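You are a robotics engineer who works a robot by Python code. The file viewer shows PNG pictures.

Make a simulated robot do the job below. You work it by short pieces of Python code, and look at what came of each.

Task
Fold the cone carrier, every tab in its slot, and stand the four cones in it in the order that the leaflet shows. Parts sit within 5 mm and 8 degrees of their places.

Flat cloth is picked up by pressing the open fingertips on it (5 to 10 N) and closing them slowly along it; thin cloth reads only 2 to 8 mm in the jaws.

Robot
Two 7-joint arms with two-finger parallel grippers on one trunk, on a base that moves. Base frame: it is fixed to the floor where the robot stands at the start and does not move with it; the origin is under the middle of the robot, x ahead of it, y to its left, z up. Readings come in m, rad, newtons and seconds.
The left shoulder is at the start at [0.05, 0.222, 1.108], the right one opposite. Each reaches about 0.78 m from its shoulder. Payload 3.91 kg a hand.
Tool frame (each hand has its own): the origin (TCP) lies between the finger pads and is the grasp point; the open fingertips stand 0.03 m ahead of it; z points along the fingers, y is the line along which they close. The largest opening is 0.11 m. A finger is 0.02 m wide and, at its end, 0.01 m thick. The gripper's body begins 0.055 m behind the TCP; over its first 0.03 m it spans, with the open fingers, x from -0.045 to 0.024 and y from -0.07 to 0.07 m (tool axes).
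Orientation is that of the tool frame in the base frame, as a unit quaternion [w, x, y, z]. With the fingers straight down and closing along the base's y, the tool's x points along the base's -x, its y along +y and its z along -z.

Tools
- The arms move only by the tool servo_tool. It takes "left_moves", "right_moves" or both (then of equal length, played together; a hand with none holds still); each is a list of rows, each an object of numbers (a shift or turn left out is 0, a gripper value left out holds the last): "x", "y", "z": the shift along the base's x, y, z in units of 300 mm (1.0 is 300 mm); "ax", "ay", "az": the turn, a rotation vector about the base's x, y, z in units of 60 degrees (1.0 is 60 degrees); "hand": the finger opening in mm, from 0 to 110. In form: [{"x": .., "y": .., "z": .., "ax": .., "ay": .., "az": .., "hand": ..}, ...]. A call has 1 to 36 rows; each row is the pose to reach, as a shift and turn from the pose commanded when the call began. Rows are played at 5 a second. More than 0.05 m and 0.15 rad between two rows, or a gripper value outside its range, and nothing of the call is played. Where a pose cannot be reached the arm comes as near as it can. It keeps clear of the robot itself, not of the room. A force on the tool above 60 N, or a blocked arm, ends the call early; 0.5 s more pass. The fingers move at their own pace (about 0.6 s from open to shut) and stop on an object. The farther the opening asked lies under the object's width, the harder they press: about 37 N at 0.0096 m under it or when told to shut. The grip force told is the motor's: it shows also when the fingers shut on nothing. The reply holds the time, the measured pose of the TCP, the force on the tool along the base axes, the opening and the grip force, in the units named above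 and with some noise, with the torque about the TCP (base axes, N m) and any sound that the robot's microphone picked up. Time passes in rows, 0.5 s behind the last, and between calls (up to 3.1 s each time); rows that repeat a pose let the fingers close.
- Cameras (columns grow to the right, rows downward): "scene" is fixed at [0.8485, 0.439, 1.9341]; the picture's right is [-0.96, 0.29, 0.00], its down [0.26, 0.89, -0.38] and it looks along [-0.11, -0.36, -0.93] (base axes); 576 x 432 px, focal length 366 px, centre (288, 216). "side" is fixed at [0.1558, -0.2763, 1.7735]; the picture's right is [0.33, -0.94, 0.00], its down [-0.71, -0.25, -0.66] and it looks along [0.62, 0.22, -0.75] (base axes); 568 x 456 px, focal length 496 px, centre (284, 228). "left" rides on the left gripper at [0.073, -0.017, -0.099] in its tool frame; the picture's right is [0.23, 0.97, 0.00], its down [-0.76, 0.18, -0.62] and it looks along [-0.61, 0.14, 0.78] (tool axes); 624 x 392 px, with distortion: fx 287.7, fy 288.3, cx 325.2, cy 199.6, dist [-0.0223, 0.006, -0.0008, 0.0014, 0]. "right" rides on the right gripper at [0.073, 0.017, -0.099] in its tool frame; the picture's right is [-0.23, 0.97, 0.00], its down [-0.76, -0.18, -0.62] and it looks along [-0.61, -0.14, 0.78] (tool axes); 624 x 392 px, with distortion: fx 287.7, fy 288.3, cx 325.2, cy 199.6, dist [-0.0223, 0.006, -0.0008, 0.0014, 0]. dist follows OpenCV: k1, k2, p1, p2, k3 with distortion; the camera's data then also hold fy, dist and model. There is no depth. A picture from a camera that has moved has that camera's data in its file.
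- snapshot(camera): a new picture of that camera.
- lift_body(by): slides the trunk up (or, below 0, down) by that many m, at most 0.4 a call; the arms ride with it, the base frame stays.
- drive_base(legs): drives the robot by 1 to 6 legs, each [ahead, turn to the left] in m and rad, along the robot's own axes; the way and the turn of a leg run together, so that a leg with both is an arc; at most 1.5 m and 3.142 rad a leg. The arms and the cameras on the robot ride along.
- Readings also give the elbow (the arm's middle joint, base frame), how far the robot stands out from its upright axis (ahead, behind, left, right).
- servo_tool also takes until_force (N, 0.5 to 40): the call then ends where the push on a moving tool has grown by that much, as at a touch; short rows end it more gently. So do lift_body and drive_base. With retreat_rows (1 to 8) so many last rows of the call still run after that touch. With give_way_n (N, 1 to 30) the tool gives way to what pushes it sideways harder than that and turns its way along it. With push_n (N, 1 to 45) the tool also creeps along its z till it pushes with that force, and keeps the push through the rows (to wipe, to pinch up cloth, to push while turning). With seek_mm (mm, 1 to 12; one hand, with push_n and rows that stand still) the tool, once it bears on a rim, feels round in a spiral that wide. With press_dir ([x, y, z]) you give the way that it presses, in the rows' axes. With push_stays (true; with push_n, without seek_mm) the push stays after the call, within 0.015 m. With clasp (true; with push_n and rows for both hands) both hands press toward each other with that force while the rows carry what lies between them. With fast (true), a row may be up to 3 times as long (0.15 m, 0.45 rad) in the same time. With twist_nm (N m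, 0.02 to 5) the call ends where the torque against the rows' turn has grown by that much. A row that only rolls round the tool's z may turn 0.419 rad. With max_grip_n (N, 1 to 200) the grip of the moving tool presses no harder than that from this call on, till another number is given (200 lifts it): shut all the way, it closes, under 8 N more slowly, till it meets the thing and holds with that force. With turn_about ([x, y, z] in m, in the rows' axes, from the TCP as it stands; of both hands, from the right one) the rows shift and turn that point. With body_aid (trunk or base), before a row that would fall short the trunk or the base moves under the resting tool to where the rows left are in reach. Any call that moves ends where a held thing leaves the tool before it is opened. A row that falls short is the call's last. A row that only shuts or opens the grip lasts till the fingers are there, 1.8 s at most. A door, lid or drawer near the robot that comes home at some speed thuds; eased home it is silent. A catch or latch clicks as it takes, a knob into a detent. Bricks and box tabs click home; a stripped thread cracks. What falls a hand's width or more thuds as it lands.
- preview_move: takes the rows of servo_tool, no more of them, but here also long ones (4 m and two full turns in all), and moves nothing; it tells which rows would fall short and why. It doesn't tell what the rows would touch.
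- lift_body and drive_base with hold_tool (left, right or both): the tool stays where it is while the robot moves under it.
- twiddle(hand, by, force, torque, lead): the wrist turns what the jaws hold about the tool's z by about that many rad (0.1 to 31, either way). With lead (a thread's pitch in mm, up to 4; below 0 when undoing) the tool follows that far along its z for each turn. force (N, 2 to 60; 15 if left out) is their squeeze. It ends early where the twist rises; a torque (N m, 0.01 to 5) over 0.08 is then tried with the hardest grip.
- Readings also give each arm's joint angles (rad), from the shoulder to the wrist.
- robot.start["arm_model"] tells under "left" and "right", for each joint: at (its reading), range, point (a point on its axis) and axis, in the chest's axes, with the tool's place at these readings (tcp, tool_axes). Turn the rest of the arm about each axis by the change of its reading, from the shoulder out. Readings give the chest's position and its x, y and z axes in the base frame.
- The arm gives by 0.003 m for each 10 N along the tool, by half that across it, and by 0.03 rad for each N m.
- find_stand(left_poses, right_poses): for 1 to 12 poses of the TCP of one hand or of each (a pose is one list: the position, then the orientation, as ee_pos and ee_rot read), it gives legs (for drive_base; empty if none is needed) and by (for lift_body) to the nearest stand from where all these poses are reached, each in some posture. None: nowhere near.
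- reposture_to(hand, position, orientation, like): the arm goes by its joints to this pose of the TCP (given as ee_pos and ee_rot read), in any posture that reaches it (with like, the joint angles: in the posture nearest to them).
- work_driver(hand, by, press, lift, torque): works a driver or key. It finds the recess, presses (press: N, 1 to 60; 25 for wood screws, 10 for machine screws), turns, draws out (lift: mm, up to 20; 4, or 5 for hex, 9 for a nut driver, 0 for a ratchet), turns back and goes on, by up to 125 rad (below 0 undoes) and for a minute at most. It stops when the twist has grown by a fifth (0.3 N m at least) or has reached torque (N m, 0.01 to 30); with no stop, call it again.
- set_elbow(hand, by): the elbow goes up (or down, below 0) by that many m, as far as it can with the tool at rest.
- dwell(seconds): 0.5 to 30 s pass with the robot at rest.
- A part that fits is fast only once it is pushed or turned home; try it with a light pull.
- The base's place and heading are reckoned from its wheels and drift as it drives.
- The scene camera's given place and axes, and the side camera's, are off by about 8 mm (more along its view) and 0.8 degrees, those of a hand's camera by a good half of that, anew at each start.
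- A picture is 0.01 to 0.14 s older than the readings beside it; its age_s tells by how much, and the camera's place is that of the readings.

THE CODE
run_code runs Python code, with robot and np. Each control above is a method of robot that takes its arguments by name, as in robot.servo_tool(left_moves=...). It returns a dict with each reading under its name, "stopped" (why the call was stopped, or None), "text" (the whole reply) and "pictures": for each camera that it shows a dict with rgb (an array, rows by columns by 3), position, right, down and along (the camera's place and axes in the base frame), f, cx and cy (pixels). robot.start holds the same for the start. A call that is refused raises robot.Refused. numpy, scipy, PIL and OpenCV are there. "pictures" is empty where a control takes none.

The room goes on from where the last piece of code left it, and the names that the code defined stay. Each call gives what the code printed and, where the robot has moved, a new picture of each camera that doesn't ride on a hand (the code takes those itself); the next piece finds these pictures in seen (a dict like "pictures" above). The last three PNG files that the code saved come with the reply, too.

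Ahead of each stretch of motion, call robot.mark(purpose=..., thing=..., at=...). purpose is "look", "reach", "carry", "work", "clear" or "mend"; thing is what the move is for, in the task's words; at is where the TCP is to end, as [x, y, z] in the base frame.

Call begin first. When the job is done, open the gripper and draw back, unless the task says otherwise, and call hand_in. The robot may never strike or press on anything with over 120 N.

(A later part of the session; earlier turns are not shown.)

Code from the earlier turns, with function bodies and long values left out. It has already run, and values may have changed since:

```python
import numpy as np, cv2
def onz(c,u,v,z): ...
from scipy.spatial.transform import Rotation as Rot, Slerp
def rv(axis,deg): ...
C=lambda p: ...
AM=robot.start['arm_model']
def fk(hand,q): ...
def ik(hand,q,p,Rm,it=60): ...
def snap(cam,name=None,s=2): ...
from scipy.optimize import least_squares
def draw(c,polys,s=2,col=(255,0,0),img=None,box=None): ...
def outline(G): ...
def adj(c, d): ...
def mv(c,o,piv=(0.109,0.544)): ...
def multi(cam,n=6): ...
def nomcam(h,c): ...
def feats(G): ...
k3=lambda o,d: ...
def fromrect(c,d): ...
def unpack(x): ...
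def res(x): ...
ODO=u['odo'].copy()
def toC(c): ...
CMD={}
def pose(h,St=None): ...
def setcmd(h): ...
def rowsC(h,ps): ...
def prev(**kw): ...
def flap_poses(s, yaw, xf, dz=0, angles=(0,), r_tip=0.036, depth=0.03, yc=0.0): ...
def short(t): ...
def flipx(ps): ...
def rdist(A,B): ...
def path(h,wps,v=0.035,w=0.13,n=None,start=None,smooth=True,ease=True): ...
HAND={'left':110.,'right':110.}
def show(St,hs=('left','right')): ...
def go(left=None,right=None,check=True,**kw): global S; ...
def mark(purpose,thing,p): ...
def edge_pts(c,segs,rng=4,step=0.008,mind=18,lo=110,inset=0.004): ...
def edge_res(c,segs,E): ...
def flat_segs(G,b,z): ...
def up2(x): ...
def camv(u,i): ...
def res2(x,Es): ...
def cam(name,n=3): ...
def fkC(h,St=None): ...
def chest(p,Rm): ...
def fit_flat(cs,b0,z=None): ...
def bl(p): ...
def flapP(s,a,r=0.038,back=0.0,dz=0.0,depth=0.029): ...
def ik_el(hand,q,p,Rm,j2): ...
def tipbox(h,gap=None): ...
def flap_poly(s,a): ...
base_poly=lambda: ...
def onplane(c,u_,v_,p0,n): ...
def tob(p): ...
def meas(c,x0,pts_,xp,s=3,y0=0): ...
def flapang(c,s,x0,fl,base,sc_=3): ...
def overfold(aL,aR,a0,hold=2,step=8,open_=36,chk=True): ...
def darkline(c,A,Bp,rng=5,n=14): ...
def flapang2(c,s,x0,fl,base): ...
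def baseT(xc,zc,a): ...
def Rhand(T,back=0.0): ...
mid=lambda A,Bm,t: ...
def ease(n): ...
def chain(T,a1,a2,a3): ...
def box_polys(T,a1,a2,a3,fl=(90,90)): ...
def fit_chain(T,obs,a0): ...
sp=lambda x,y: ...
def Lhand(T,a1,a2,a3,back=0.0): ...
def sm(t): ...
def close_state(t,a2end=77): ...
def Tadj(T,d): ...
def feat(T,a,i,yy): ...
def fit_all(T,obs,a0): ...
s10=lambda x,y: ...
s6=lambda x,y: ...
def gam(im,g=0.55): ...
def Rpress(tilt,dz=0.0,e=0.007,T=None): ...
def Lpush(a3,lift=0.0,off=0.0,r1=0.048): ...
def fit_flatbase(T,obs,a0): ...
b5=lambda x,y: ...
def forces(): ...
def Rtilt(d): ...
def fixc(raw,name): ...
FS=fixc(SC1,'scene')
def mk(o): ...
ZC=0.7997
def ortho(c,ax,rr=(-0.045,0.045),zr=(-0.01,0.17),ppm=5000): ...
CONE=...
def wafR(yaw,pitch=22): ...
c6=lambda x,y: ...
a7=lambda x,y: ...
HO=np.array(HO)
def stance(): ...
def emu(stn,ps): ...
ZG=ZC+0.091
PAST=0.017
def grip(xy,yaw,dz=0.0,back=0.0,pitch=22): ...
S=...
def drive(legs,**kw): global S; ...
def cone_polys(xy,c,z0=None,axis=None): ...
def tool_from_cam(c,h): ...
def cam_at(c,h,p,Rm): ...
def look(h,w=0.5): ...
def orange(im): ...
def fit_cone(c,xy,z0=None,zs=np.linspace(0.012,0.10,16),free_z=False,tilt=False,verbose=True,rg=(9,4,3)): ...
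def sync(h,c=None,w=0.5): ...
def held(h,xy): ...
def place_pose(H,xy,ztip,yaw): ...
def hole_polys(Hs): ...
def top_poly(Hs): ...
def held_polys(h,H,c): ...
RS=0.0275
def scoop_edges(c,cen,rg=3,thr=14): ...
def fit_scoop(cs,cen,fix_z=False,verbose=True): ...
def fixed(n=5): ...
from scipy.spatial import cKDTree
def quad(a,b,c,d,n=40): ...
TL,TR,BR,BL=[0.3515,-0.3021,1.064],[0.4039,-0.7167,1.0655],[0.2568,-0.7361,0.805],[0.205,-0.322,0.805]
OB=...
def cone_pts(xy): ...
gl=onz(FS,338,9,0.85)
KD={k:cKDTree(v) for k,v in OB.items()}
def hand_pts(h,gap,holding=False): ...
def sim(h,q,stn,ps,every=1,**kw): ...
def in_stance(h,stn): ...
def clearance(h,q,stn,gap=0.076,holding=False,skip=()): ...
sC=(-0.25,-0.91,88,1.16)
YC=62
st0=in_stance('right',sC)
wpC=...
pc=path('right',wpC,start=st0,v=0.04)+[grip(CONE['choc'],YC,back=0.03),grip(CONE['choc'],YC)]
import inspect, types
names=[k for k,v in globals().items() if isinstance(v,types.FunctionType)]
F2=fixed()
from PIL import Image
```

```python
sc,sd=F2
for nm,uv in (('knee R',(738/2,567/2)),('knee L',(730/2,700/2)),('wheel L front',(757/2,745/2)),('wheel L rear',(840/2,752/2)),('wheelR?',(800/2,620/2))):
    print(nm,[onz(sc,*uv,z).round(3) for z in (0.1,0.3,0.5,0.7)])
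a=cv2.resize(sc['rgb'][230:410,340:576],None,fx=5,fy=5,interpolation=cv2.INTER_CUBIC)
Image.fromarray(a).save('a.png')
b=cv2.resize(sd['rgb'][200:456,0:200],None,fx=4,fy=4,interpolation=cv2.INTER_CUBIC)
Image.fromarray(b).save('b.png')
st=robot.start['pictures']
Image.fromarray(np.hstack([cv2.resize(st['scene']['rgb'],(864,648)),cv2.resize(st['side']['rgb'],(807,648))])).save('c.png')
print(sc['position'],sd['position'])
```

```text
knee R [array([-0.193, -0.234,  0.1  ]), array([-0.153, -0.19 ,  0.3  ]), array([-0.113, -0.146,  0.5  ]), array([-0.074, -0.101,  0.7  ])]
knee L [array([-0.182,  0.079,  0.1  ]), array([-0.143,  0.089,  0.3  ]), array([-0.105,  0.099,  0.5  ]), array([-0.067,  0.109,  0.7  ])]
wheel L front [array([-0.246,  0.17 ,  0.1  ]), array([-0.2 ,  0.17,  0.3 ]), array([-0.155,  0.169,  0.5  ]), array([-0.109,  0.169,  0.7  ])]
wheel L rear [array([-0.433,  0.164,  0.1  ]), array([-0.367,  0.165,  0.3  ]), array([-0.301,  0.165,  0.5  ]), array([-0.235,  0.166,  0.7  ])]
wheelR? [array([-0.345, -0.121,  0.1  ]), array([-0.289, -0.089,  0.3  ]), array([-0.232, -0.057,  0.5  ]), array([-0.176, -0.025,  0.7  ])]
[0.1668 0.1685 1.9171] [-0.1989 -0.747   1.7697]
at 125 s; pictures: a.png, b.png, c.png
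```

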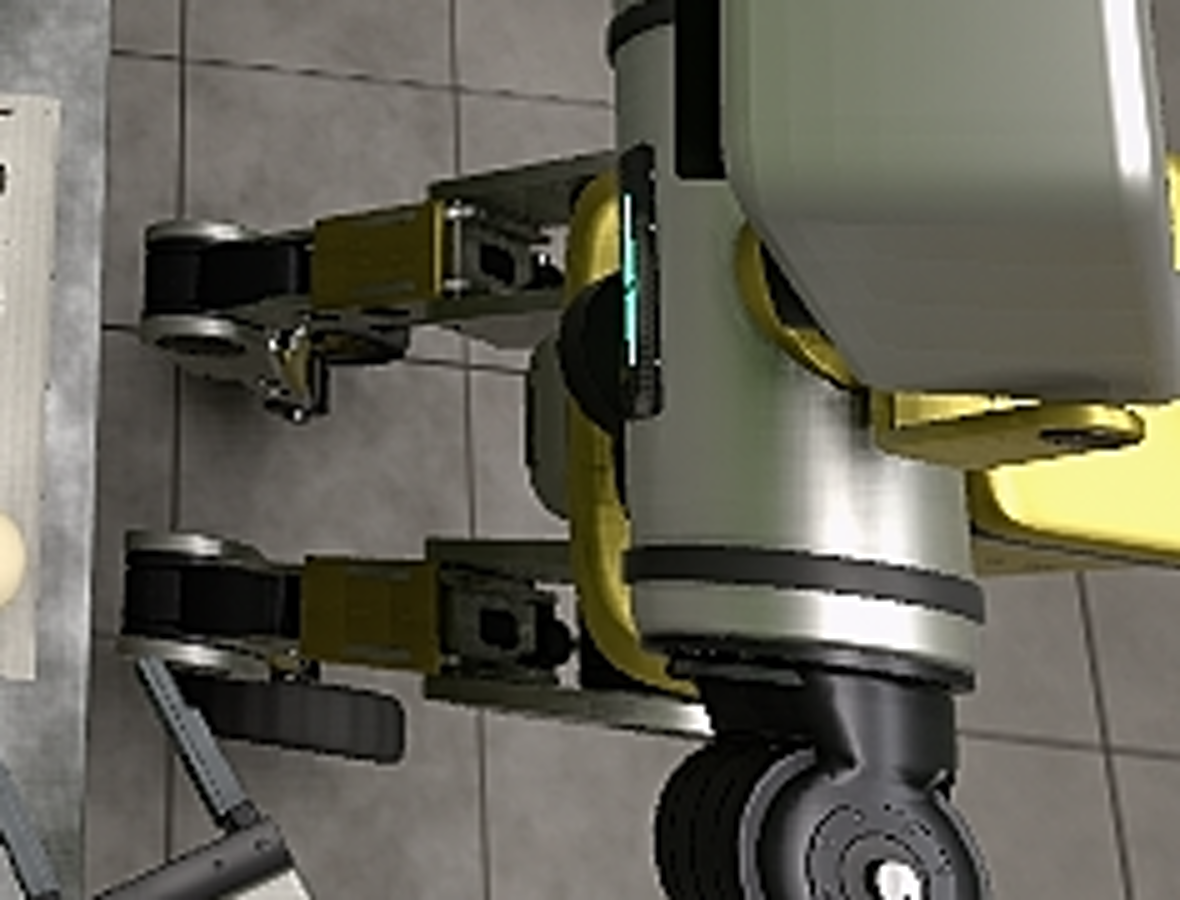

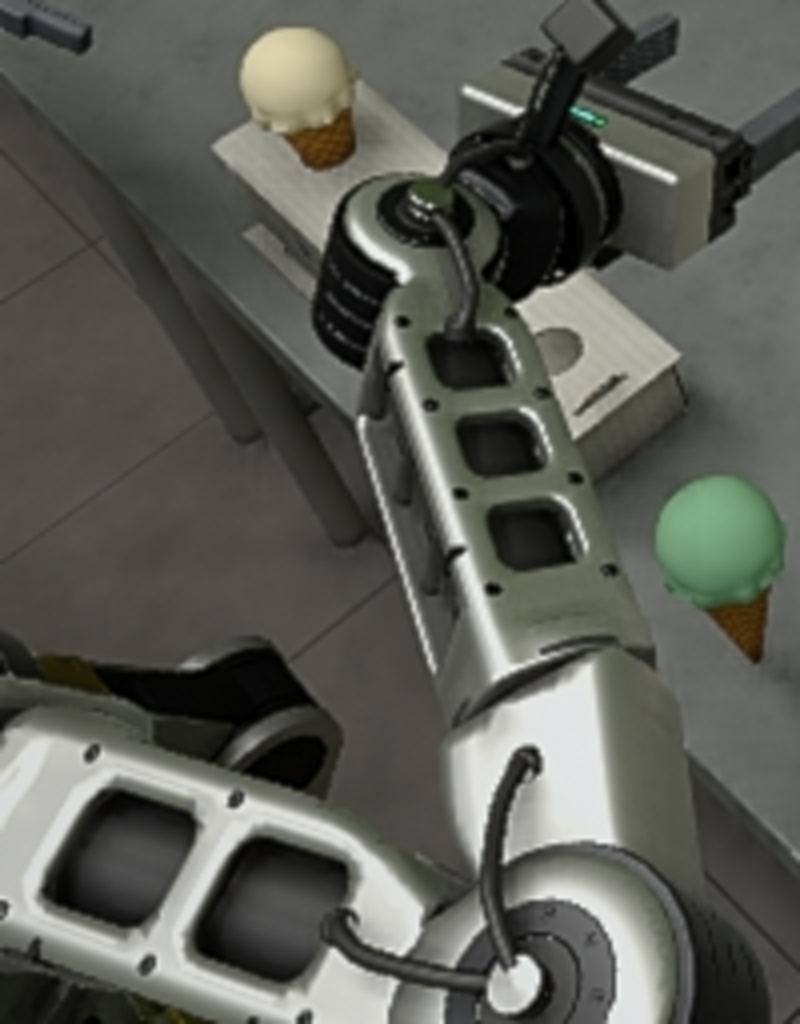

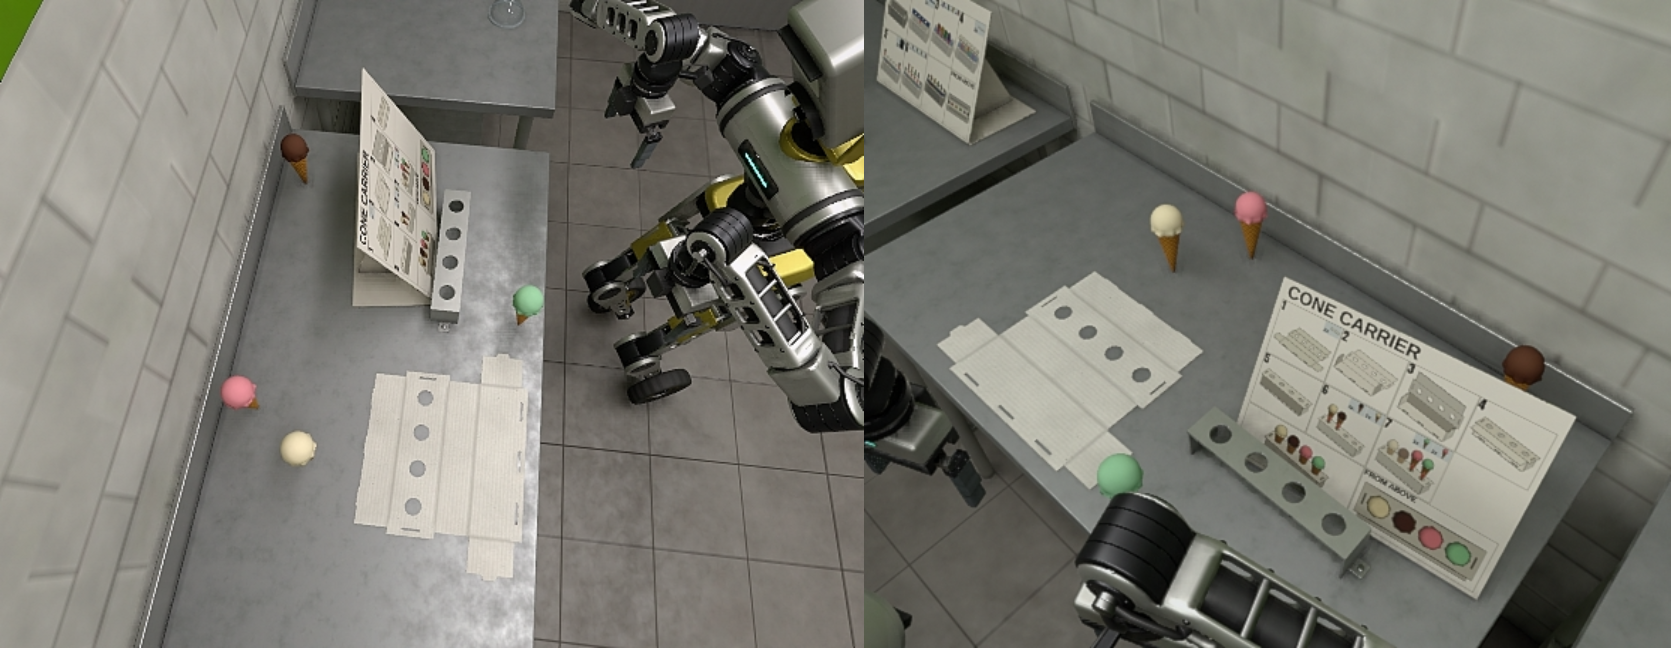

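```python
q0=np.array(S['right_joint angles'])
def loc(stn,p,Rm):
    Rz=rv([0,0,1],stn[2]); return Rz.T@(np.array(p)-[stn[0],stn[1],stn[3]]),Rz.T@Rm
def ik_j3(q,p,Rm,j3,k=2):
    def f(qq):
        t,Rt,_,_=fk('right',qq); return np.r_[p-t,0.3*Rot.from_matrix(Rm@Rt.T).as_rotvec(),0.1*(qq[k]-j3)]
    s=least_squares(f,np.array(q,float)); return s.x,np.linalg.norm(s.fun)
for hd,Yc in ((90,-0.90),(75,-0.85),(60,-0.80)):
    stn=(-0.255,Yc,hd,1.126); print('stance',stn)
    for nm,(p,Rm) in (('top',(np.array([0.47,-0.775,1.16]),wafR(62))),('mid',(np.array([0.50,-0.74,1.03]),wafR(62))),('grip',grip(CONE['choc'],62))):
        for j1 in (1.2,1.57,1.95,2.3):
            q,e=ik_j3([j1,1.9,-1.8,1.0,-0.6,0.6,-1.3],*loc(stn,p,Rm),j1,0)
            c,el=clearance('right',q,stn,gap=0.07)
            print(' ',nm,q.round(2),'e%.4f'%e,el.round(2),c)
```

```text
stance (-0.255, -0.9, 90, 1.126)
  top [ 1.2   2.6  -1.35  1.58 -0.42  0.63 -0.93] e0.0000 [ 0.14 -1.08  1.22] hand-leaf 85 upper-glass 97 hand-wall 103
  top [ 1.57  2.5  -1.22  1.58 -1.02  0.85 -0.56] e0.0000 [ 0.16 -1.08  1.13] upper-glass 27 fore-glass 39 hand-leaf 85
  top [ 1.95  2.38 -1.14  1.58 -1.41  1.15 -0.42] e0.0000 [ 0.18 -1.04  1.06] upper-glass 44 fore-glass 56 hand-leaf 85
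  top [ 2.3   2.27 -1.13  1.58 -1.67  1.42 -0.41] e0.0000 [ 0.21 -0.99  1.01] hand-leaf 85 upper-top2 94 upper-glass 101
  mid [ 1.2   2.38 -1.7   1.51  0.17  0.42 -1.6 ] e0.0000 [ 0.19 -1.04  1.2 ] hand-leaf 32 hand-wall 70 wrist-leaf 82
  mid [ 1.57  2.41 -1.65  1.51 -0.68  0.5  -0.98] e0.0000 [ 0.18 -1.06  1.12] hand-leaf 32 upper-glass 43 fore-glass 55
  mid [ 1.95  2.43 -1.59  1.51 -1.23  0.74 -0.69] e0.0000 [ 0.18 -1.05  1.05] hand-leaf 32 upper-glass 36 fore-glass 48
  mid [ 2.3   2.42 -1.53  1.51 -1.55  1.01 -0.62] e0.0000 [ 0.18 -1.01  0.99] hand-leaf 32 upper-top2 66 upper-glass 70
  grip [ 1.2   1.76 -2.07  1.    1.03  0.51 -2.23] e0.0000 [ 0.26 -0.89  1.13] hand-choc 10 hand-wall 15 hand-leaf 24
  grip [ 1.57  1.82 -2.25  1.    0.72  0.44 -2.09] e0.0000 [ 0.26 -0.91  1.11] hand-choc 10 hand-wall 15 hand-leaf 24
  grip [ 1.95  1.92 -2.34  1.    0.12  0.37 -1.73] e0.0000 [ 0.25 -0.93  1.08] hand-choc 10 hand-wall 15 hand-leaf 24
  grip [ 2.3   2.05 -2.3   1.   -0.7   0.43 -1.24] e0.0000 [ 0.24 -0.93  1.03] hand-choc 10 hand-wall 15 hand-leaf 24
stance (-0.255, -0.85, 75, 1.126)
  top [ 1.2   2.33 -1.2   1.61 -0.59  0.63 -0.79] e0.0000 [ 0.15 -1.09  1.2 ] upper-glass 79 hand-leaf 85 fore-glass 92
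  top [ 1.57  2.24 -1.22  1.61 -1.05  0.83 -0.51] e0.0000 [ 0.17 -1.09  1.13] upper-glass 24 fore-glass 36 hand-leaf 85
  top [ 1.95  2.17 -1.3   1.62 -1.34  1.05 -0.4 ] e0.0000 [ 0.18 -1.06  1.08] upper-glass 25 fore-glass 37 hand-leaf 85
  top [ 2.3   2.12 -1.4   1.62 -1.54  1.25 -0.37] e0.0000 [ 0.2  -1.03  1.04] upper-glass 62 fore-glass 74 hand-leaf 85
  mid [ 1.2   2.14 -1.55  1.55 -0.11  0.39 -1.38] e0.0000 [ 0.19 -1.06  1.18] hand-leaf 32 hand-wall 70 wrist-leaf 82
  mid [ 1.57  2.15 -1.65  1.55 -0.73  0.47 -0.93] e0.0000 [ 0.19 -1.07  1.12] hand-leaf 32 upper-glass 39 fore-glass 51
  mid [ 1.95  2.17 -1.74  1.55 -1.15  0.65 -0.68] e0.0000 [ 0.18 -1.06  1.07] upper-glass 26 hand-leaf 32 fore-glass 38
  mid [ 2.3   2.22 -1.81  1.55 -1.43  0.86 -0.6 ] e0.0000 [ 0.18 -1.04  1.01] hand-leaf 32 upper-glass 46 fore-glass 58
  grip [ 1.2   1.56 -1.86  1.03  0.72  0.4  -2.1 ] e0.0000 [ 0.26 -0.92  1.11] hand-choc 10 hand-wall 15 hand-leaf 24
  grip [ 1.57  1.55 -2.24  1.03  0.74  0.4  -2.11] e0.0000 [ 0.27 -0.92  1.11] hand-choc 10 hand-wall 15 hand-leaf 24
  grip [ 1.95  1.55 -2.64  1.03  0.78  0.41 -2.14] e0.0000 [ 0.27 -0.91  1.12] hand-choc 10 hand-wall 15 hand-leaf 24
  grip [ 2.3   1.46 -3.14  1.04  1.05  0.48 -2.26] e0.0005 [ 0.27 -0.9   1.13] hand-choc 10 hand-wall 16 hand-leaf 24
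stance (-0.255, -0.8, 60, 1.126)
  top [ 1.2   2.   -1.04  1.57 -0.8   0.7  -0.65] e0.0000 [ 0.15 -1.09  1.17] upper-glass 55 fore-glass 67 hand-leaf 85
  top [ 1.57  1.93 -1.22  1.57 -1.06  0.83 -0.51] e0.0000 [ 0.17 -1.09  1.13] upper-glass 24 fore-glass 36 hand-leaf 85
  top [ 1.95  1.9  -1.44  1.57 -1.24  0.95 -0.44] e0.0000 [ 0.18 -1.08  1.1 ] upper-glass 16 fore-glass 28 hand-leaf 85
  top [ 2.3   1.9  -1.66  1.57 -1.37  1.07 -0.41] e0.0000 [ 0.18 -1.06  1.07] upper-glass 27 fore-glass 39 hand-leaf 85
  mid [ 1.2   1.84 -1.4   1.5  -0.43  0.42 -1.13] e0.0000 [ 0.19 -1.06  1.15] hand-leaf 32 upper-glass 59 hand-wall 70
  mid [ 1.57  1.84 -1.65  1.5  -0.72  0.48 -0.94] e0.0000 [ 0.19 -1.07  1.12] hand-leaf 32 upper-glass 39 fore-glass 51
  mid [ 1.95  1.86 -1.9   1.5  -0.96  0.56 -0.79] e0.0000 [ 0.18 -1.07  1.1 ] upper-glass 27 hand-leaf 32 fore-glass 39
  mid [ 2.3   1.91 -2.1   1.5  -1.18  0.67 -0.68] e0.0000 [ 0.18 -1.06  1.06] upper-glass 28 hand-leaf 32 fore-glass 40
  grip [ 1.2   1.28 -1.69  0.94  0.27  0.38 -1.8 ] e0.0000 [ 0.25 -0.92  1.09] hand-choc 10 hand-wall 15 hand-leaf 24
  grip [ 1.57  1.23 -2.29  0.94  0.77  0.44 -2.08] e0.0000 [ 0.26 -0.91  1.11] hand-choc 10 hand-wall 15 hand-leaf 24
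  grip [ 1.88  0.97 -3.14  0.99  1.55  0.7  -2.33] e0.0086 [ 0.26 -0.85  1.16] hand-choc 7 hand-wall 19 hand-leaf 21
  grip [ 2.03  1.04 -3.14  1.12  4.63 -0.61 -5.55] e0.0353 [ 0.26 -0.87  1.18] hand-choc 3 hand-leaf 13 hand-wall 30
at 125 s; pictures: none, as the robot has not moved
```

```python
for hd,Yc,zc in ((90,-0.81,1.126),(90,-0.81,1.19),(90,-0.76,1.19)):
    stn=(-0.255,Yc,hd,zc); print('stance',stn)
    for nm,(p,Rm) in (('top',(np.array([0.49,-0.765,1.16]),wafR(60))),('mid',(np.array([0.51,-0.73,1.03]),wafR(60))),('grip',grip(CONE['choc'],60))):
        for j1 in (1.2,1.57,1.95):
            q,e=ik_j3([j1,1.9,-1.8,1.0,-0.6,0.6,-1.3],*loc(stn,p,Rm),j1,0)
            c,el=clearance('right',q,stn,gap=0.07,skip=('choc','wall'))
            print(' ',nm,q.round(2),'e%.4f'%e,el.round(2),c)
```

```text
stance (-0.255, -0.81, 90, 1.126)
  top [ 1.2   2.65 -1.43  1.4  -0.24  0.8  -1.14] e0.0000 [ 0.12 -1.    1.22] hand-leaf 95 upper-glass 139 fore-glass 151
  top [ 1.57  2.57 -1.21  1.4  -0.88  0.98 -0.77] e0.0000 [ 0.14 -1.    1.13] upper-glass 82 fore-glass 94 hand-leaf 95
  top [ 1.95  2.42 -1.02  1.4  -1.36  1.29 -0.6 ] e0.0000 [ 0.18 -0.96  1.06] hand-leaf 95 upper-glass 113 fore-glass 125
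  mid [ 1.2   2.48 -1.8   1.41  0.26  0.6  -1.7 ] e0.0000 [ 0.17 -0.97  1.2 ] hand-leaf 29 wrist-leaf 73 fore-leaf 123
  mid [ 1.57  2.53 -1.65  1.41 -0.53  0.65 -1.17] e0.0000 [ 0.16 -0.99  1.12] hand-leaf 29 wrist-leaf 73 upper-glass 89
  mid [ 1.95  2.53 -1.5   1.41 -1.13  0.88 -0.86] e0.0000 [ 0.16 -0.98  1.04] hand-leaf 29 wrist-leaf 73 upper-glass 94
  grip [ 1.2   1.93 -2.19  1.08  1.08  0.64 -2.28] e0.0000 [ 0.25 -0.85  1.15] hand-leaf 22 fore-leaf 30 wrist-leaf 38
  grip [ 1.57  2.04 -2.21  1.08  0.57  0.5  -2.04] e0.0000 [ 0.24 -0.88  1.11] hand-leaf 22 wrist-leaf 38 fore-leaf 38
  grip [ 1.95  2.17 -2.14  1.08 -0.3   0.47 -1.52] e0.0000 [ 0.22 -0.9   1.06] hand-leaf 22 wrist-leaf 38 fore-leaf 44
stance (-0.255, -0.81, 90, 1.19)
  top [ 1.2   2.64 -1.63  1.45 -0.01  0.7  -1.41] e0.0000 [ 0.13 -0.99  1.28] hand-leaf 95 wrist-leaf 155 upper-glass 188
  top [ 1.57  2.63 -1.44  1.45 -0.71  0.82 -0.96] e0.0000 [ 0.13 -1.01  1.19] hand-leaf 95 upper-glass 110 fore-glass 122
  top [ 1.95  2.55 -1.25  1.45 -1.23  1.11 -0.73] e0.0000 [ 0.15 -0.98  1.11] upper-glass 91 hand-leaf 95 fore-glass 103
  mid [ 1.2   2.37 -2.01  1.37  0.63  0.64 -2.06] e0.0000 [ 0.19 -0.95  1.25] hand-leaf 29 wrist-leaf 73 fore-leaf 123
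  mid [ 1.57  2.48 -1.87  1.37 -0.19  0.57 -1.53] e0.0000 [ 0.16 -0.98  1.18] hand-leaf 29 wrist-leaf 73 fore-leaf 123
  mid [ 1.95  2.55 -1.7   1.37 -0.94  0.75 -1.08] e0.0000 [ 0.15 -0.98  1.1 ] hand-leaf 29 wrist-leaf 73 upper-glass 93
  grip [ 1.2   1.62 -2.73  0.9   1.65  0.94 -2.39] e0.0000 [ 0.26 -0.77  1.18] fore-leaf 6 hand-leaf 22 wrist-leaf 38
  grip [ 1.57  1.73 -2.86  0.9   1.41  0.83 -2.39] e0.0000 [ 0.26 -0.8   1.17] fore-leaf 16 hand-leaf 22 wrist-leaf 38
  grip [ 1.95  1.99 -2.63  0.9   0.65  0.58 -2.16] e0.0000 [ 0.24 -0.86  1.13] hand-leaf 22 fore-leaf 32 wrist-leaf 38
stance (-0.255, -0.76, 90, 1.19)
  top [ 1.2   2.67 -1.7   1.34  0.06  0.85 -1.5 ] e0.0000 [ 0.12 -0.95  1.28] hand-leaf 95 wrist-leaf 155 fore-leaf 212
  top [ 1.57  2.67 -1.43  1.34 -0.63  0.95 -1.08] e0.0000 [ 0.12 -0.97  1.19] hand-leaf 95 upper-glass 141 fore-glass 153
  top [ 1.95  2.58 -1.17  1.34 -1.19  1.23 -0.84] e0.0000 [ 0.14 -0.94  1.11] hand-leaf 95 upper-glass 133 fore-glass 145
  mid [ 1.2   2.41 -2.1   1.27  0.63  0.79 -2.06] e0.0000 [ 0.18 -0.91  1.26] hand-leaf 29 wrist-leaf 73 fore-leaf 123
  mid [ 1.57  2.54 -1.88  1.27 -0.15  0.71 -1.59] e0.0000 [ 0.15 -0.94  1.18] hand-leaf 29 wrist-leaf 73 fore-leaf 123
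  mid [ 1.95  2.6  -1.64  1.28 -0.89  0.88 -1.18] e0.0000 [ 0.14 -0.94  1.1 ] hand-leaf 29 wrist-leaf 73 fore-leaf 123
  grip [ 1.2   1.52 -3.14  0.88  1.96  1.19 -2.33] e0.0016 [ 0.26 -0.7   1.17] fore-leaf -19 hand-leaf 21 wrist-leaf 37
  grip [ 1.57  1.77 -2.98  0.86  1.45  0.95 -2.36] e0.0000 [ 0.26 -0.76  1.17] fore-leaf 3 hand-leaf 22 wrist-leaf 38
  grip [ 1.95  2.1  -2.52  0.86  0.41  0.65 -2.05] e0.0000 [ 0.23 -0.84  1.12] hand-leaf 22 fore-leaf 26 wrist-leaf 38
at 125 s; pictures: none, as the robot has not moved
```

```python
print('feet',onz(sd,122/2,610/2,0).round(3),onz(sd,172/2,668/2,0).round(3))
print('2nd leg',[onz(sc,697/2,175/2,z).round(3) for z in (0.6,0.7,0.75)])
Image.fromarray(cv2.resize(sc['rgb'][0:120,290:400],None,fx=8,fy=8,interpolation=cv2.INTER_CUBIC)).save('a.png')
for zc in (1.126,1.17):
    stn=(-0.28,-0.745,65,zc); print('stance',stn)
    for nm,(p,Rm) in (('top',(np.array([0.49,-0.765,1.19]),wafR(60))),('mid',(np.array([0.51,-0.73,1.03]),wafR(60))),('grip',grip(CONE['choc'],60))):
        for j3 in (-1.4,-1.78,-2.2):
            q,e=ik_j3([1.5,1.9,-1.8,1.0,-0.3,0.6,-1.3],*loc(stn,p,Rm),j3,2)
            c,el=clearance('right',q,stn,gap=0.07,skip=('choc','wall'))
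            print(' ',nm,q.round(2),'e%.4f'%e,el.round(2),c)
    q1,e=ik_j3([1.5,1.9,-1.8,1.0,-0.3,0.6,-1.3],*loc(stn,np.array([0.49,-0.765,1.19]),wafR(60)),1.35,0)
    Rz=rv([0,0,1],stn[2])
    for s in np.linspace(0,1,9):
        q=q0+(q1-q0)*s; t,Rt,_,_=fk('right',q); c,el=clearance('right',q,stn)
        print('   ',(Rz@t+[stn[0],stn[1],stn[3]]).round(3),(Rz@Rt[:,2]).round(2),q.round(2),el.round(2),c)
```

```text
feet [0.035 0.675 0.   ] [0.026 0.482 0.   ]
2nd leg [array([ 0.02 , -1.002,  0.6  ]), array([ 0.031, -0.913,  0.7  ]), array([ 0.036, -0.868,  0.75 ])]
stance (-0.28, -0.745, 65, 1.126)
  top [ 2.28  1.88 -1.4   1.27 -1.42  1.3  -0.57] e0.0000 [ 0.18 -0.97  1.08] upper-glass 109 hand-leaf 120 fore-glass 121
  top [ 2.99  1.88 -1.78  1.27 -1.71  1.52 -0.57] e0.0000 [ 0.2  -0.92  1.05] hand-leaf 120 upper-top2 133 fore-top2 145
  top [ 4.17  2.11 -2.16  1.26 -2.47  1.97 -0.82] e0.0045 [ 0.23 -0.79  1.06] upper-leaf 103 fore-leaf 115 hand-leaf 121
  mid [ 0.96  1.97 -1.4   1.31  0.12  0.57 -1.57] e0.0000 [ 0.16 -0.98  1.19] hand-leaf 29 wrist-leaf 73 fore-leaf 123
  mid [ 1.88  1.98 -1.78  1.31 -0.82  0.7  -0.99] e0.0000 [ 0.16 -1.    1.09] hand-leaf 29 wrist-leaf 73 upper-glass 74
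  mid [ 2.95  2.15 -2.04  1.29 -1.65  1.19 -0.78] e0.0176 [ 0.17 -0.92  0.98] hand-leaf 31 upper-top2 59 wrist-leaf 70
  grip [ 0.85  1.45 -1.4   0.89  0.35  0.51 -1.85] e0.0000 [ 0.23 -0.88  1.09] hand-leaf 22 fore-leaf 37 wrist-leaf 38
  grip [ 1.15  1.45 -1.78  0.89  0.49  0.53 -1.92] e0.0000 [ 0.23 -0.87  1.1 ] hand-leaf 22 fore-leaf 36 wrist-leaf 38
  grip [ 1.48  1.43 -2.2   0.89  0.65  0.55 -2.  ] e0.0000 [ 0.23 -0.87  1.11] hand-leaf 22 fore-leaf 34 wrist-leaf 38
    [ 0.065 -0.414  1.103] [ 0.12  0.92 -0.37] [ 1.96  1.2  -1.78  2.46  0.67 -0.99 -1.82] [ 0.24 -0.8   1.17] hand-mint 148 upper-leaf 154 fore-leaf 166
    [ 0.123 -0.39   1.159] [ 0.14  0.98 -0.13] [ 1.89  1.3  -1.68  2.31  0.48 -0.75 -1.69] [ 0.24 -0.83  1.15] upper-leaf 159 fore-leaf 171 hand-leaf 196
    [ 0.189 -0.394  1.205] [0.16 0.98 0.08] [ 1.81  1.41 -1.59  2.17  0.29 -0.5  -1.55] [ 0.23 -0.86  1.14] hand-leaf 157 upper-leaf 171 fore-leaf 171
    [ 0.255 -0.419  1.235] [0.17 0.96 0.21] [ 1.73  1.51 -1.5   2.02  0.1  -0.26 -1.42] [ 0.23 -0.88  1.13] hand-leaf 133 wrist-leaf 158 fore-leaf 159
    [ 0.316 -0.459  1.248] [0.18 0.95 0.24] [ 1.66  1.61 -1.4   1.87 -0.09 -0.01 -1.28] [ 0.22 -0.91  1.13] hand-leaf 121 fore-leaf 128 wrist-leaf 128
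    [ 0.371 -0.512  1.244] [0.19 0.96 0.19] [ 1.58  1.71 -1.31  1.72 -0.28  0.23 -1.15] [ 0.2  -0.94  1.13] fore-leaf 110 wrist-leaf 110 hand-leaf 117
    [ 0.422 -0.579  1.229] [0.25 0.97 0.05] [ 1.5   1.81 -1.21  1.57 -0.47  0.48 -1.01] [ 0.19 -0.97  1.14] wrist-leaf 109 hand-leaf 114 fore-leaf 115
    [ 0.464 -0.663  1.208] [ 0.35  0.92 -0.15] [ 1.43  1.92 -1.12  1.42 -0.66  0.72 -0.88] [ 0.17 -0.99  1.15] upper-glass 104 hand-leaf 107 hand-wall 109
    [ 0.49  -0.765  1.19 ] [ 0.46  0.8  -0.37] [ 1.35  2.02 -1.03  1.27 -0.85  0.96 -0.74] [ 0.15 -1.01  1.16] hand-wall 81 upper-glass 91 fore-glass 103
stance (-0.28, -0.745, 65, 1.17)
  top [ 1.99  1.99 -1.4   1.34 -1.19  1.08 -0.66] e0.0000 [ 0.16 -1.    1.13] upper-glass 86 fore-glass 98 hand-leaf 120
  top [ 2.94  1.99 -1.78  1.34 -1.7   1.46 -0.61] e0.0000 [ 0.19 -0.93  1.07] hand-leaf 120 upper-top2 147 upper-glass 149
  top [ 3.99  2.16 -2.04  1.31 -2.42  1.93 -0.85] e0.0182 [ 0.23 -0.79  1.08] upper-leaf 116 hand-leaf 125 fore-leaf 128
  mid [ 0.7   1.93 -1.4   1.29  0.59  0.61 -1.95] e0.0000 [ 0.18 -0.96  1.24] hand-leaf 29 wrist-leaf 73 fore-leaf 123
  mid [ 1.5   1.93 -1.78  1.29 -0.22  0.56 -1.43] e0.0000 [ 0.16 -0.99  1.17] hand-leaf 29 wrist-leaf 73 upper-glass 113
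  mid [ 2.63  2.13 -2.09  1.27 -1.33  0.93 -0.9 ] e0.0116 [ 0.15 -0.96  1.04] hand-leaf 30 wrist-leaf 72 upper-glass 109
  grip [ 0.76  1.34 -1.4   0.74  0.49  0.58 -1.98] e0.0000 [ 0.23 -0.86  1.11] hand-leaf 22 fore-leaf 32 wrist-leaf 38
  grip [ 1.    1.34 -1.78  0.74  0.71  0.62 -2.06] e0.0000 [ 0.23 -0.85  1.12] hand-leaf 22 fore-leaf 30 wrist-leaf 38
  grip [ 1.25  1.31 -2.2   0.74  0.94  0.67 -2.14] e0.0000 [ 0.23 -0.84  1.13] hand-leaf 22 fore-leaf 27 wrist-leaf 38
    [ 0.065 -0.414  1.147] [ 0.12  0.92 -0.37] [ 1.96  1.2  -1.78  2.46  0.67 -0.99 -1.82] [ 0.24 -0.8   1.21] upper-leaf 179 hand-mint 187 fore-leaf 191
    [ 0.125 -0.393  1.19 ] [ 0.15  0.98 -0.17] [ 1.89  1.31 -1.7   2.32  0.5  -0.76 -1.7 ] [ 0.24 -0.83  1.2 ] upper-leaf 180 fore-leaf 192 hand-leaf 212
    [ 0.194 -0.396  1.224] [0.19 0.98 0.01] [ 1.81  1.42 -1.63  2.18  0.33 -0.53 -1.59] [ 0.23 -0.86  1.18] hand-leaf 171 upper-leaf 192 fore-leaf 192
    [ 0.262 -0.42   1.244] [0.22 0.97 0.12] [ 1.73  1.53 -1.56  2.04  0.15 -0.31 -1.47] [ 0.23 -0.89  1.18] hand-leaf 143 wrist-leaf 171 fore-leaf 178
    [ 0.325 -0.46   1.25 ] [0.24 0.96 0.17] [ 1.66  1.63 -1.49  1.9  -0.02 -0.08 -1.35] [ 0.21 -0.92  1.17] hand-leaf 128 wrist-leaf 140 fore-leaf 143
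    [ 0.381 -0.514  1.244] [0.26 0.96 0.13] [ 1.58  1.74 -1.42  1.76 -0.19  0.15 -1.23] [ 0.2  -0.95  1.17] wrist-leaf 120 hand-leaf 121 fore-leaf 121
    [ 0.429 -0.581  1.227] [0.31 0.95 0.01] [ 1.5   1.85 -1.34  1.62 -0.36  0.38 -1.11] [ 0.18 -0.97  1.18] wrist-leaf 113 hand-leaf 116 fore-leaf 121
    [ 0.467 -0.665  1.207] [ 0.38  0.91 -0.17] [ 1.43  1.96 -1.27  1.48 -0.53  0.61 -0.99] [ 0.16 -1.    1.19] hand-wall 105 hand-leaf 108 upper-glass 119
    [ 0.49  -0.765  1.19 ] [ 0.46  0.8  -0.37] [ 1.35  2.07 -1.2   1.34 -0.7   0.84 -0.87] [ 0.14 -1.02  1.2 ] hand-wall 81 upper-glass 113 hand-leaf 118
at 125 s; pictures: a.png
```

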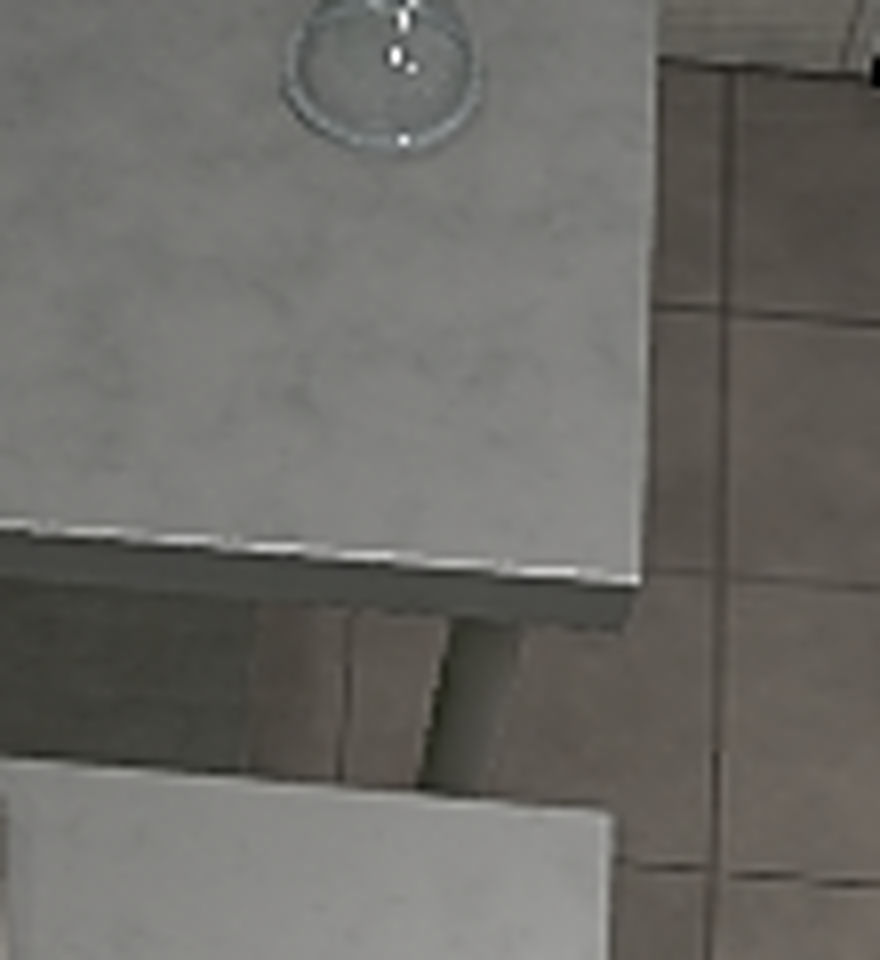

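```python
YAWC=64
gC=grip(CONE['choc'],YAWC)
mark('reach','chocolate cone',gC[0])
s=stance(); tgt=np.array([-0.272,-0.765])
hd=np.degrees(np.arctan2(s[1]-tgt[1],s[0]-tgt[0])); print(s,hd)
drive([[0,np.radians(hd-s[2])]])
```

```text
[-0.3132 -0.02   -2.3562  1.1262] 93.16701712894778
t 129.5 stopped None {}
left p [-0.5438  0.2867  1.0061] cmd [-0.5431  0.2893  1.0038] rot err 0.5 F [ 0.5077 -0.4385 -1.    ] M [-0.0215 -0.0523 -0.04  ] gap 0.0758 0.1 q [1.543, 1.929, -1.778, 2.449, -0.672, 0.539, -1.215]
right p [-0.1425  0.4254  1.1035] cmd [-0.1473  0.4294  1.104 ] rot err 0.7 F [-0.9923  0.5616 -0.9   ] M [-0.0146 -0.0169  0.04  ] gap 0.0758 0.2 q [1.963, 1.201, -1.777, 2.463, 0.667, -0.993, -1.822]
stance [-0.3132 -0.02   90.0606  1.1262] elbows [-0.8215 -0.0585  1.1272] [0.1771 0.1473 1.1722]
at 129 s; pictures: scene, side
```

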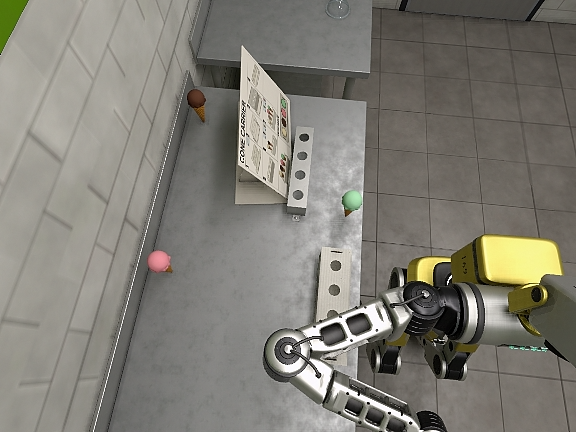

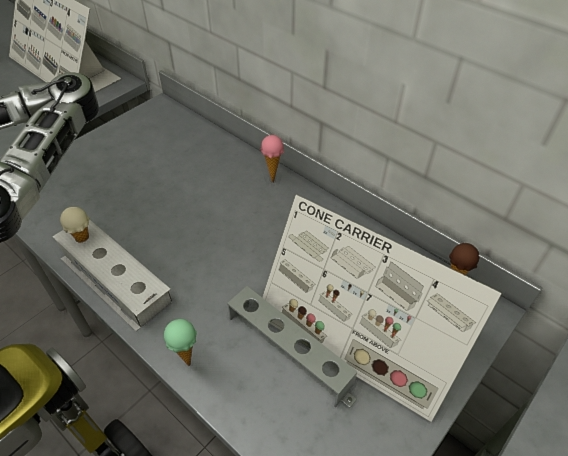

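```python
def arm_polys(h='right'):
    t,Rt,P_,A_=fk(h,S[h+'_joint angles']); A=np.array(S['chest axes']).T; Wf=lambda p:C(A@p+S['chest position'])
    out=[[Wf(P_[1]),Wf(P_[3]),Wf(P_[5]),Wf(t)]]
    for i in (1,3,5): out.append([Wf(P_[i]-0.05*A_[i]),Wf(P_[i]+0.05*A_[i])]); out.append([Wf(P_[i]+0.05*A_[i])]); out.append([Wf(P_[i]-0.05*A_[i])])
    p,Rm=pose(h); g=S[h+'_finger_gap']/2
    for sg in (1,-1): out.append([p+Rm@[x,sg*g,z] for x,z in ((.01,-.05),(.01,.03),(-.01,.03),(-.01,-.05))])
    return out
def wheel_polys():
    s=stance(); Rz=rv([0,0,1],s[2]); return [[np.array([s[0],s[1],0])+Rz@[0.095*np.cos(t),y,0.095+0.095*np.sin(t)] for t in np.linspace(0,2*np.pi,17)] for y in (-0.215,-0.165,0.165,0.215)]
F2=fixed()
Image.fromarray(draw(F2[0],arm_polys()+wheel_polys(),3,box=(230,200,576,432))).save('a.png')
Image.fromarray(draw(F2[1],arm_polys()+wheel_polys(),2,box=(0,0,300,456))).save('b.png')
```

```text
at 129 s; pictures: a.png, b.png
```

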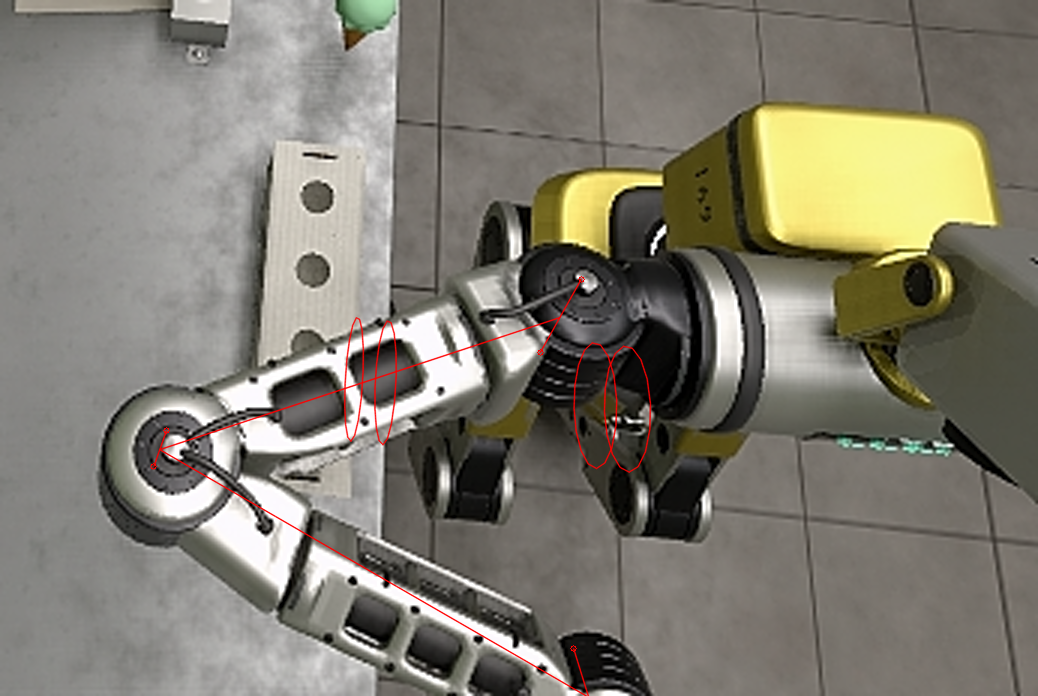

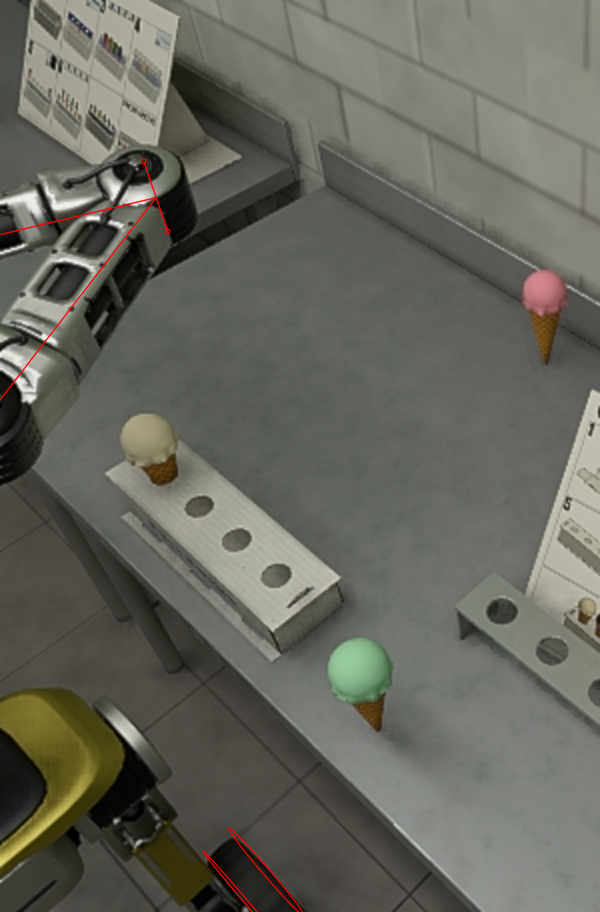

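```python
mark('reach','chocolate cone',gC[0])
drive([[-0.75,np.radians(5.0)],[0,np.radians(-30.5)]])
F2=fixed()
Image.fromarray(draw(F2[0],arm_polys()+wheel_polys(),3,box=(180,0,576,260))).save('a.png')
Image.fromarray(draw(F2[1],arm_polys()+wheel_polys(),2)).save('b.png')
```

```text
t 137.2 stopped stopped in leg 1: the robot was blocked (the scanner: something stands in the base's way); the commanded pose is now the measured one {}
left p [-0.5373 -0.342   1.005 ] cmd [-0.5401 -0.3402  1.0038] rot err 0.5 F [0.5846 0.6769 0.6   ] M [-0.0131  0.0054 -0.01  ] gap 0.0758 0.1 q [1.543, 1.927, -1.778, 2.449, -0.672, 0.539, -1.215]
right p [-0.1506 -0.1674  1.1033] cmd [-0.1588 -0.1644  1.104 ] rot err 0.7 F [ 0.4308 -0.2539 -0.1   ] M [0.0015 0.0223 0.01  ] gap 0.0758 0.0 q [1.963, 1.201, -1.777, 2.463, 0.667, -0.991, -1.822]
  >> stops so far: 1
  >> stopped in leg 1: the robot was blocked (the scanner: something stands in the base's way); the commanded pose is now the measured one
stance [-0.2812 -0.6254 95.3585  1.1274] elbows [-0.784  -0.7114  1.1256] [ 0.1909 -0.4141  1.1736]
at 137 s; pictures: scene, side, a.png, b.png
```

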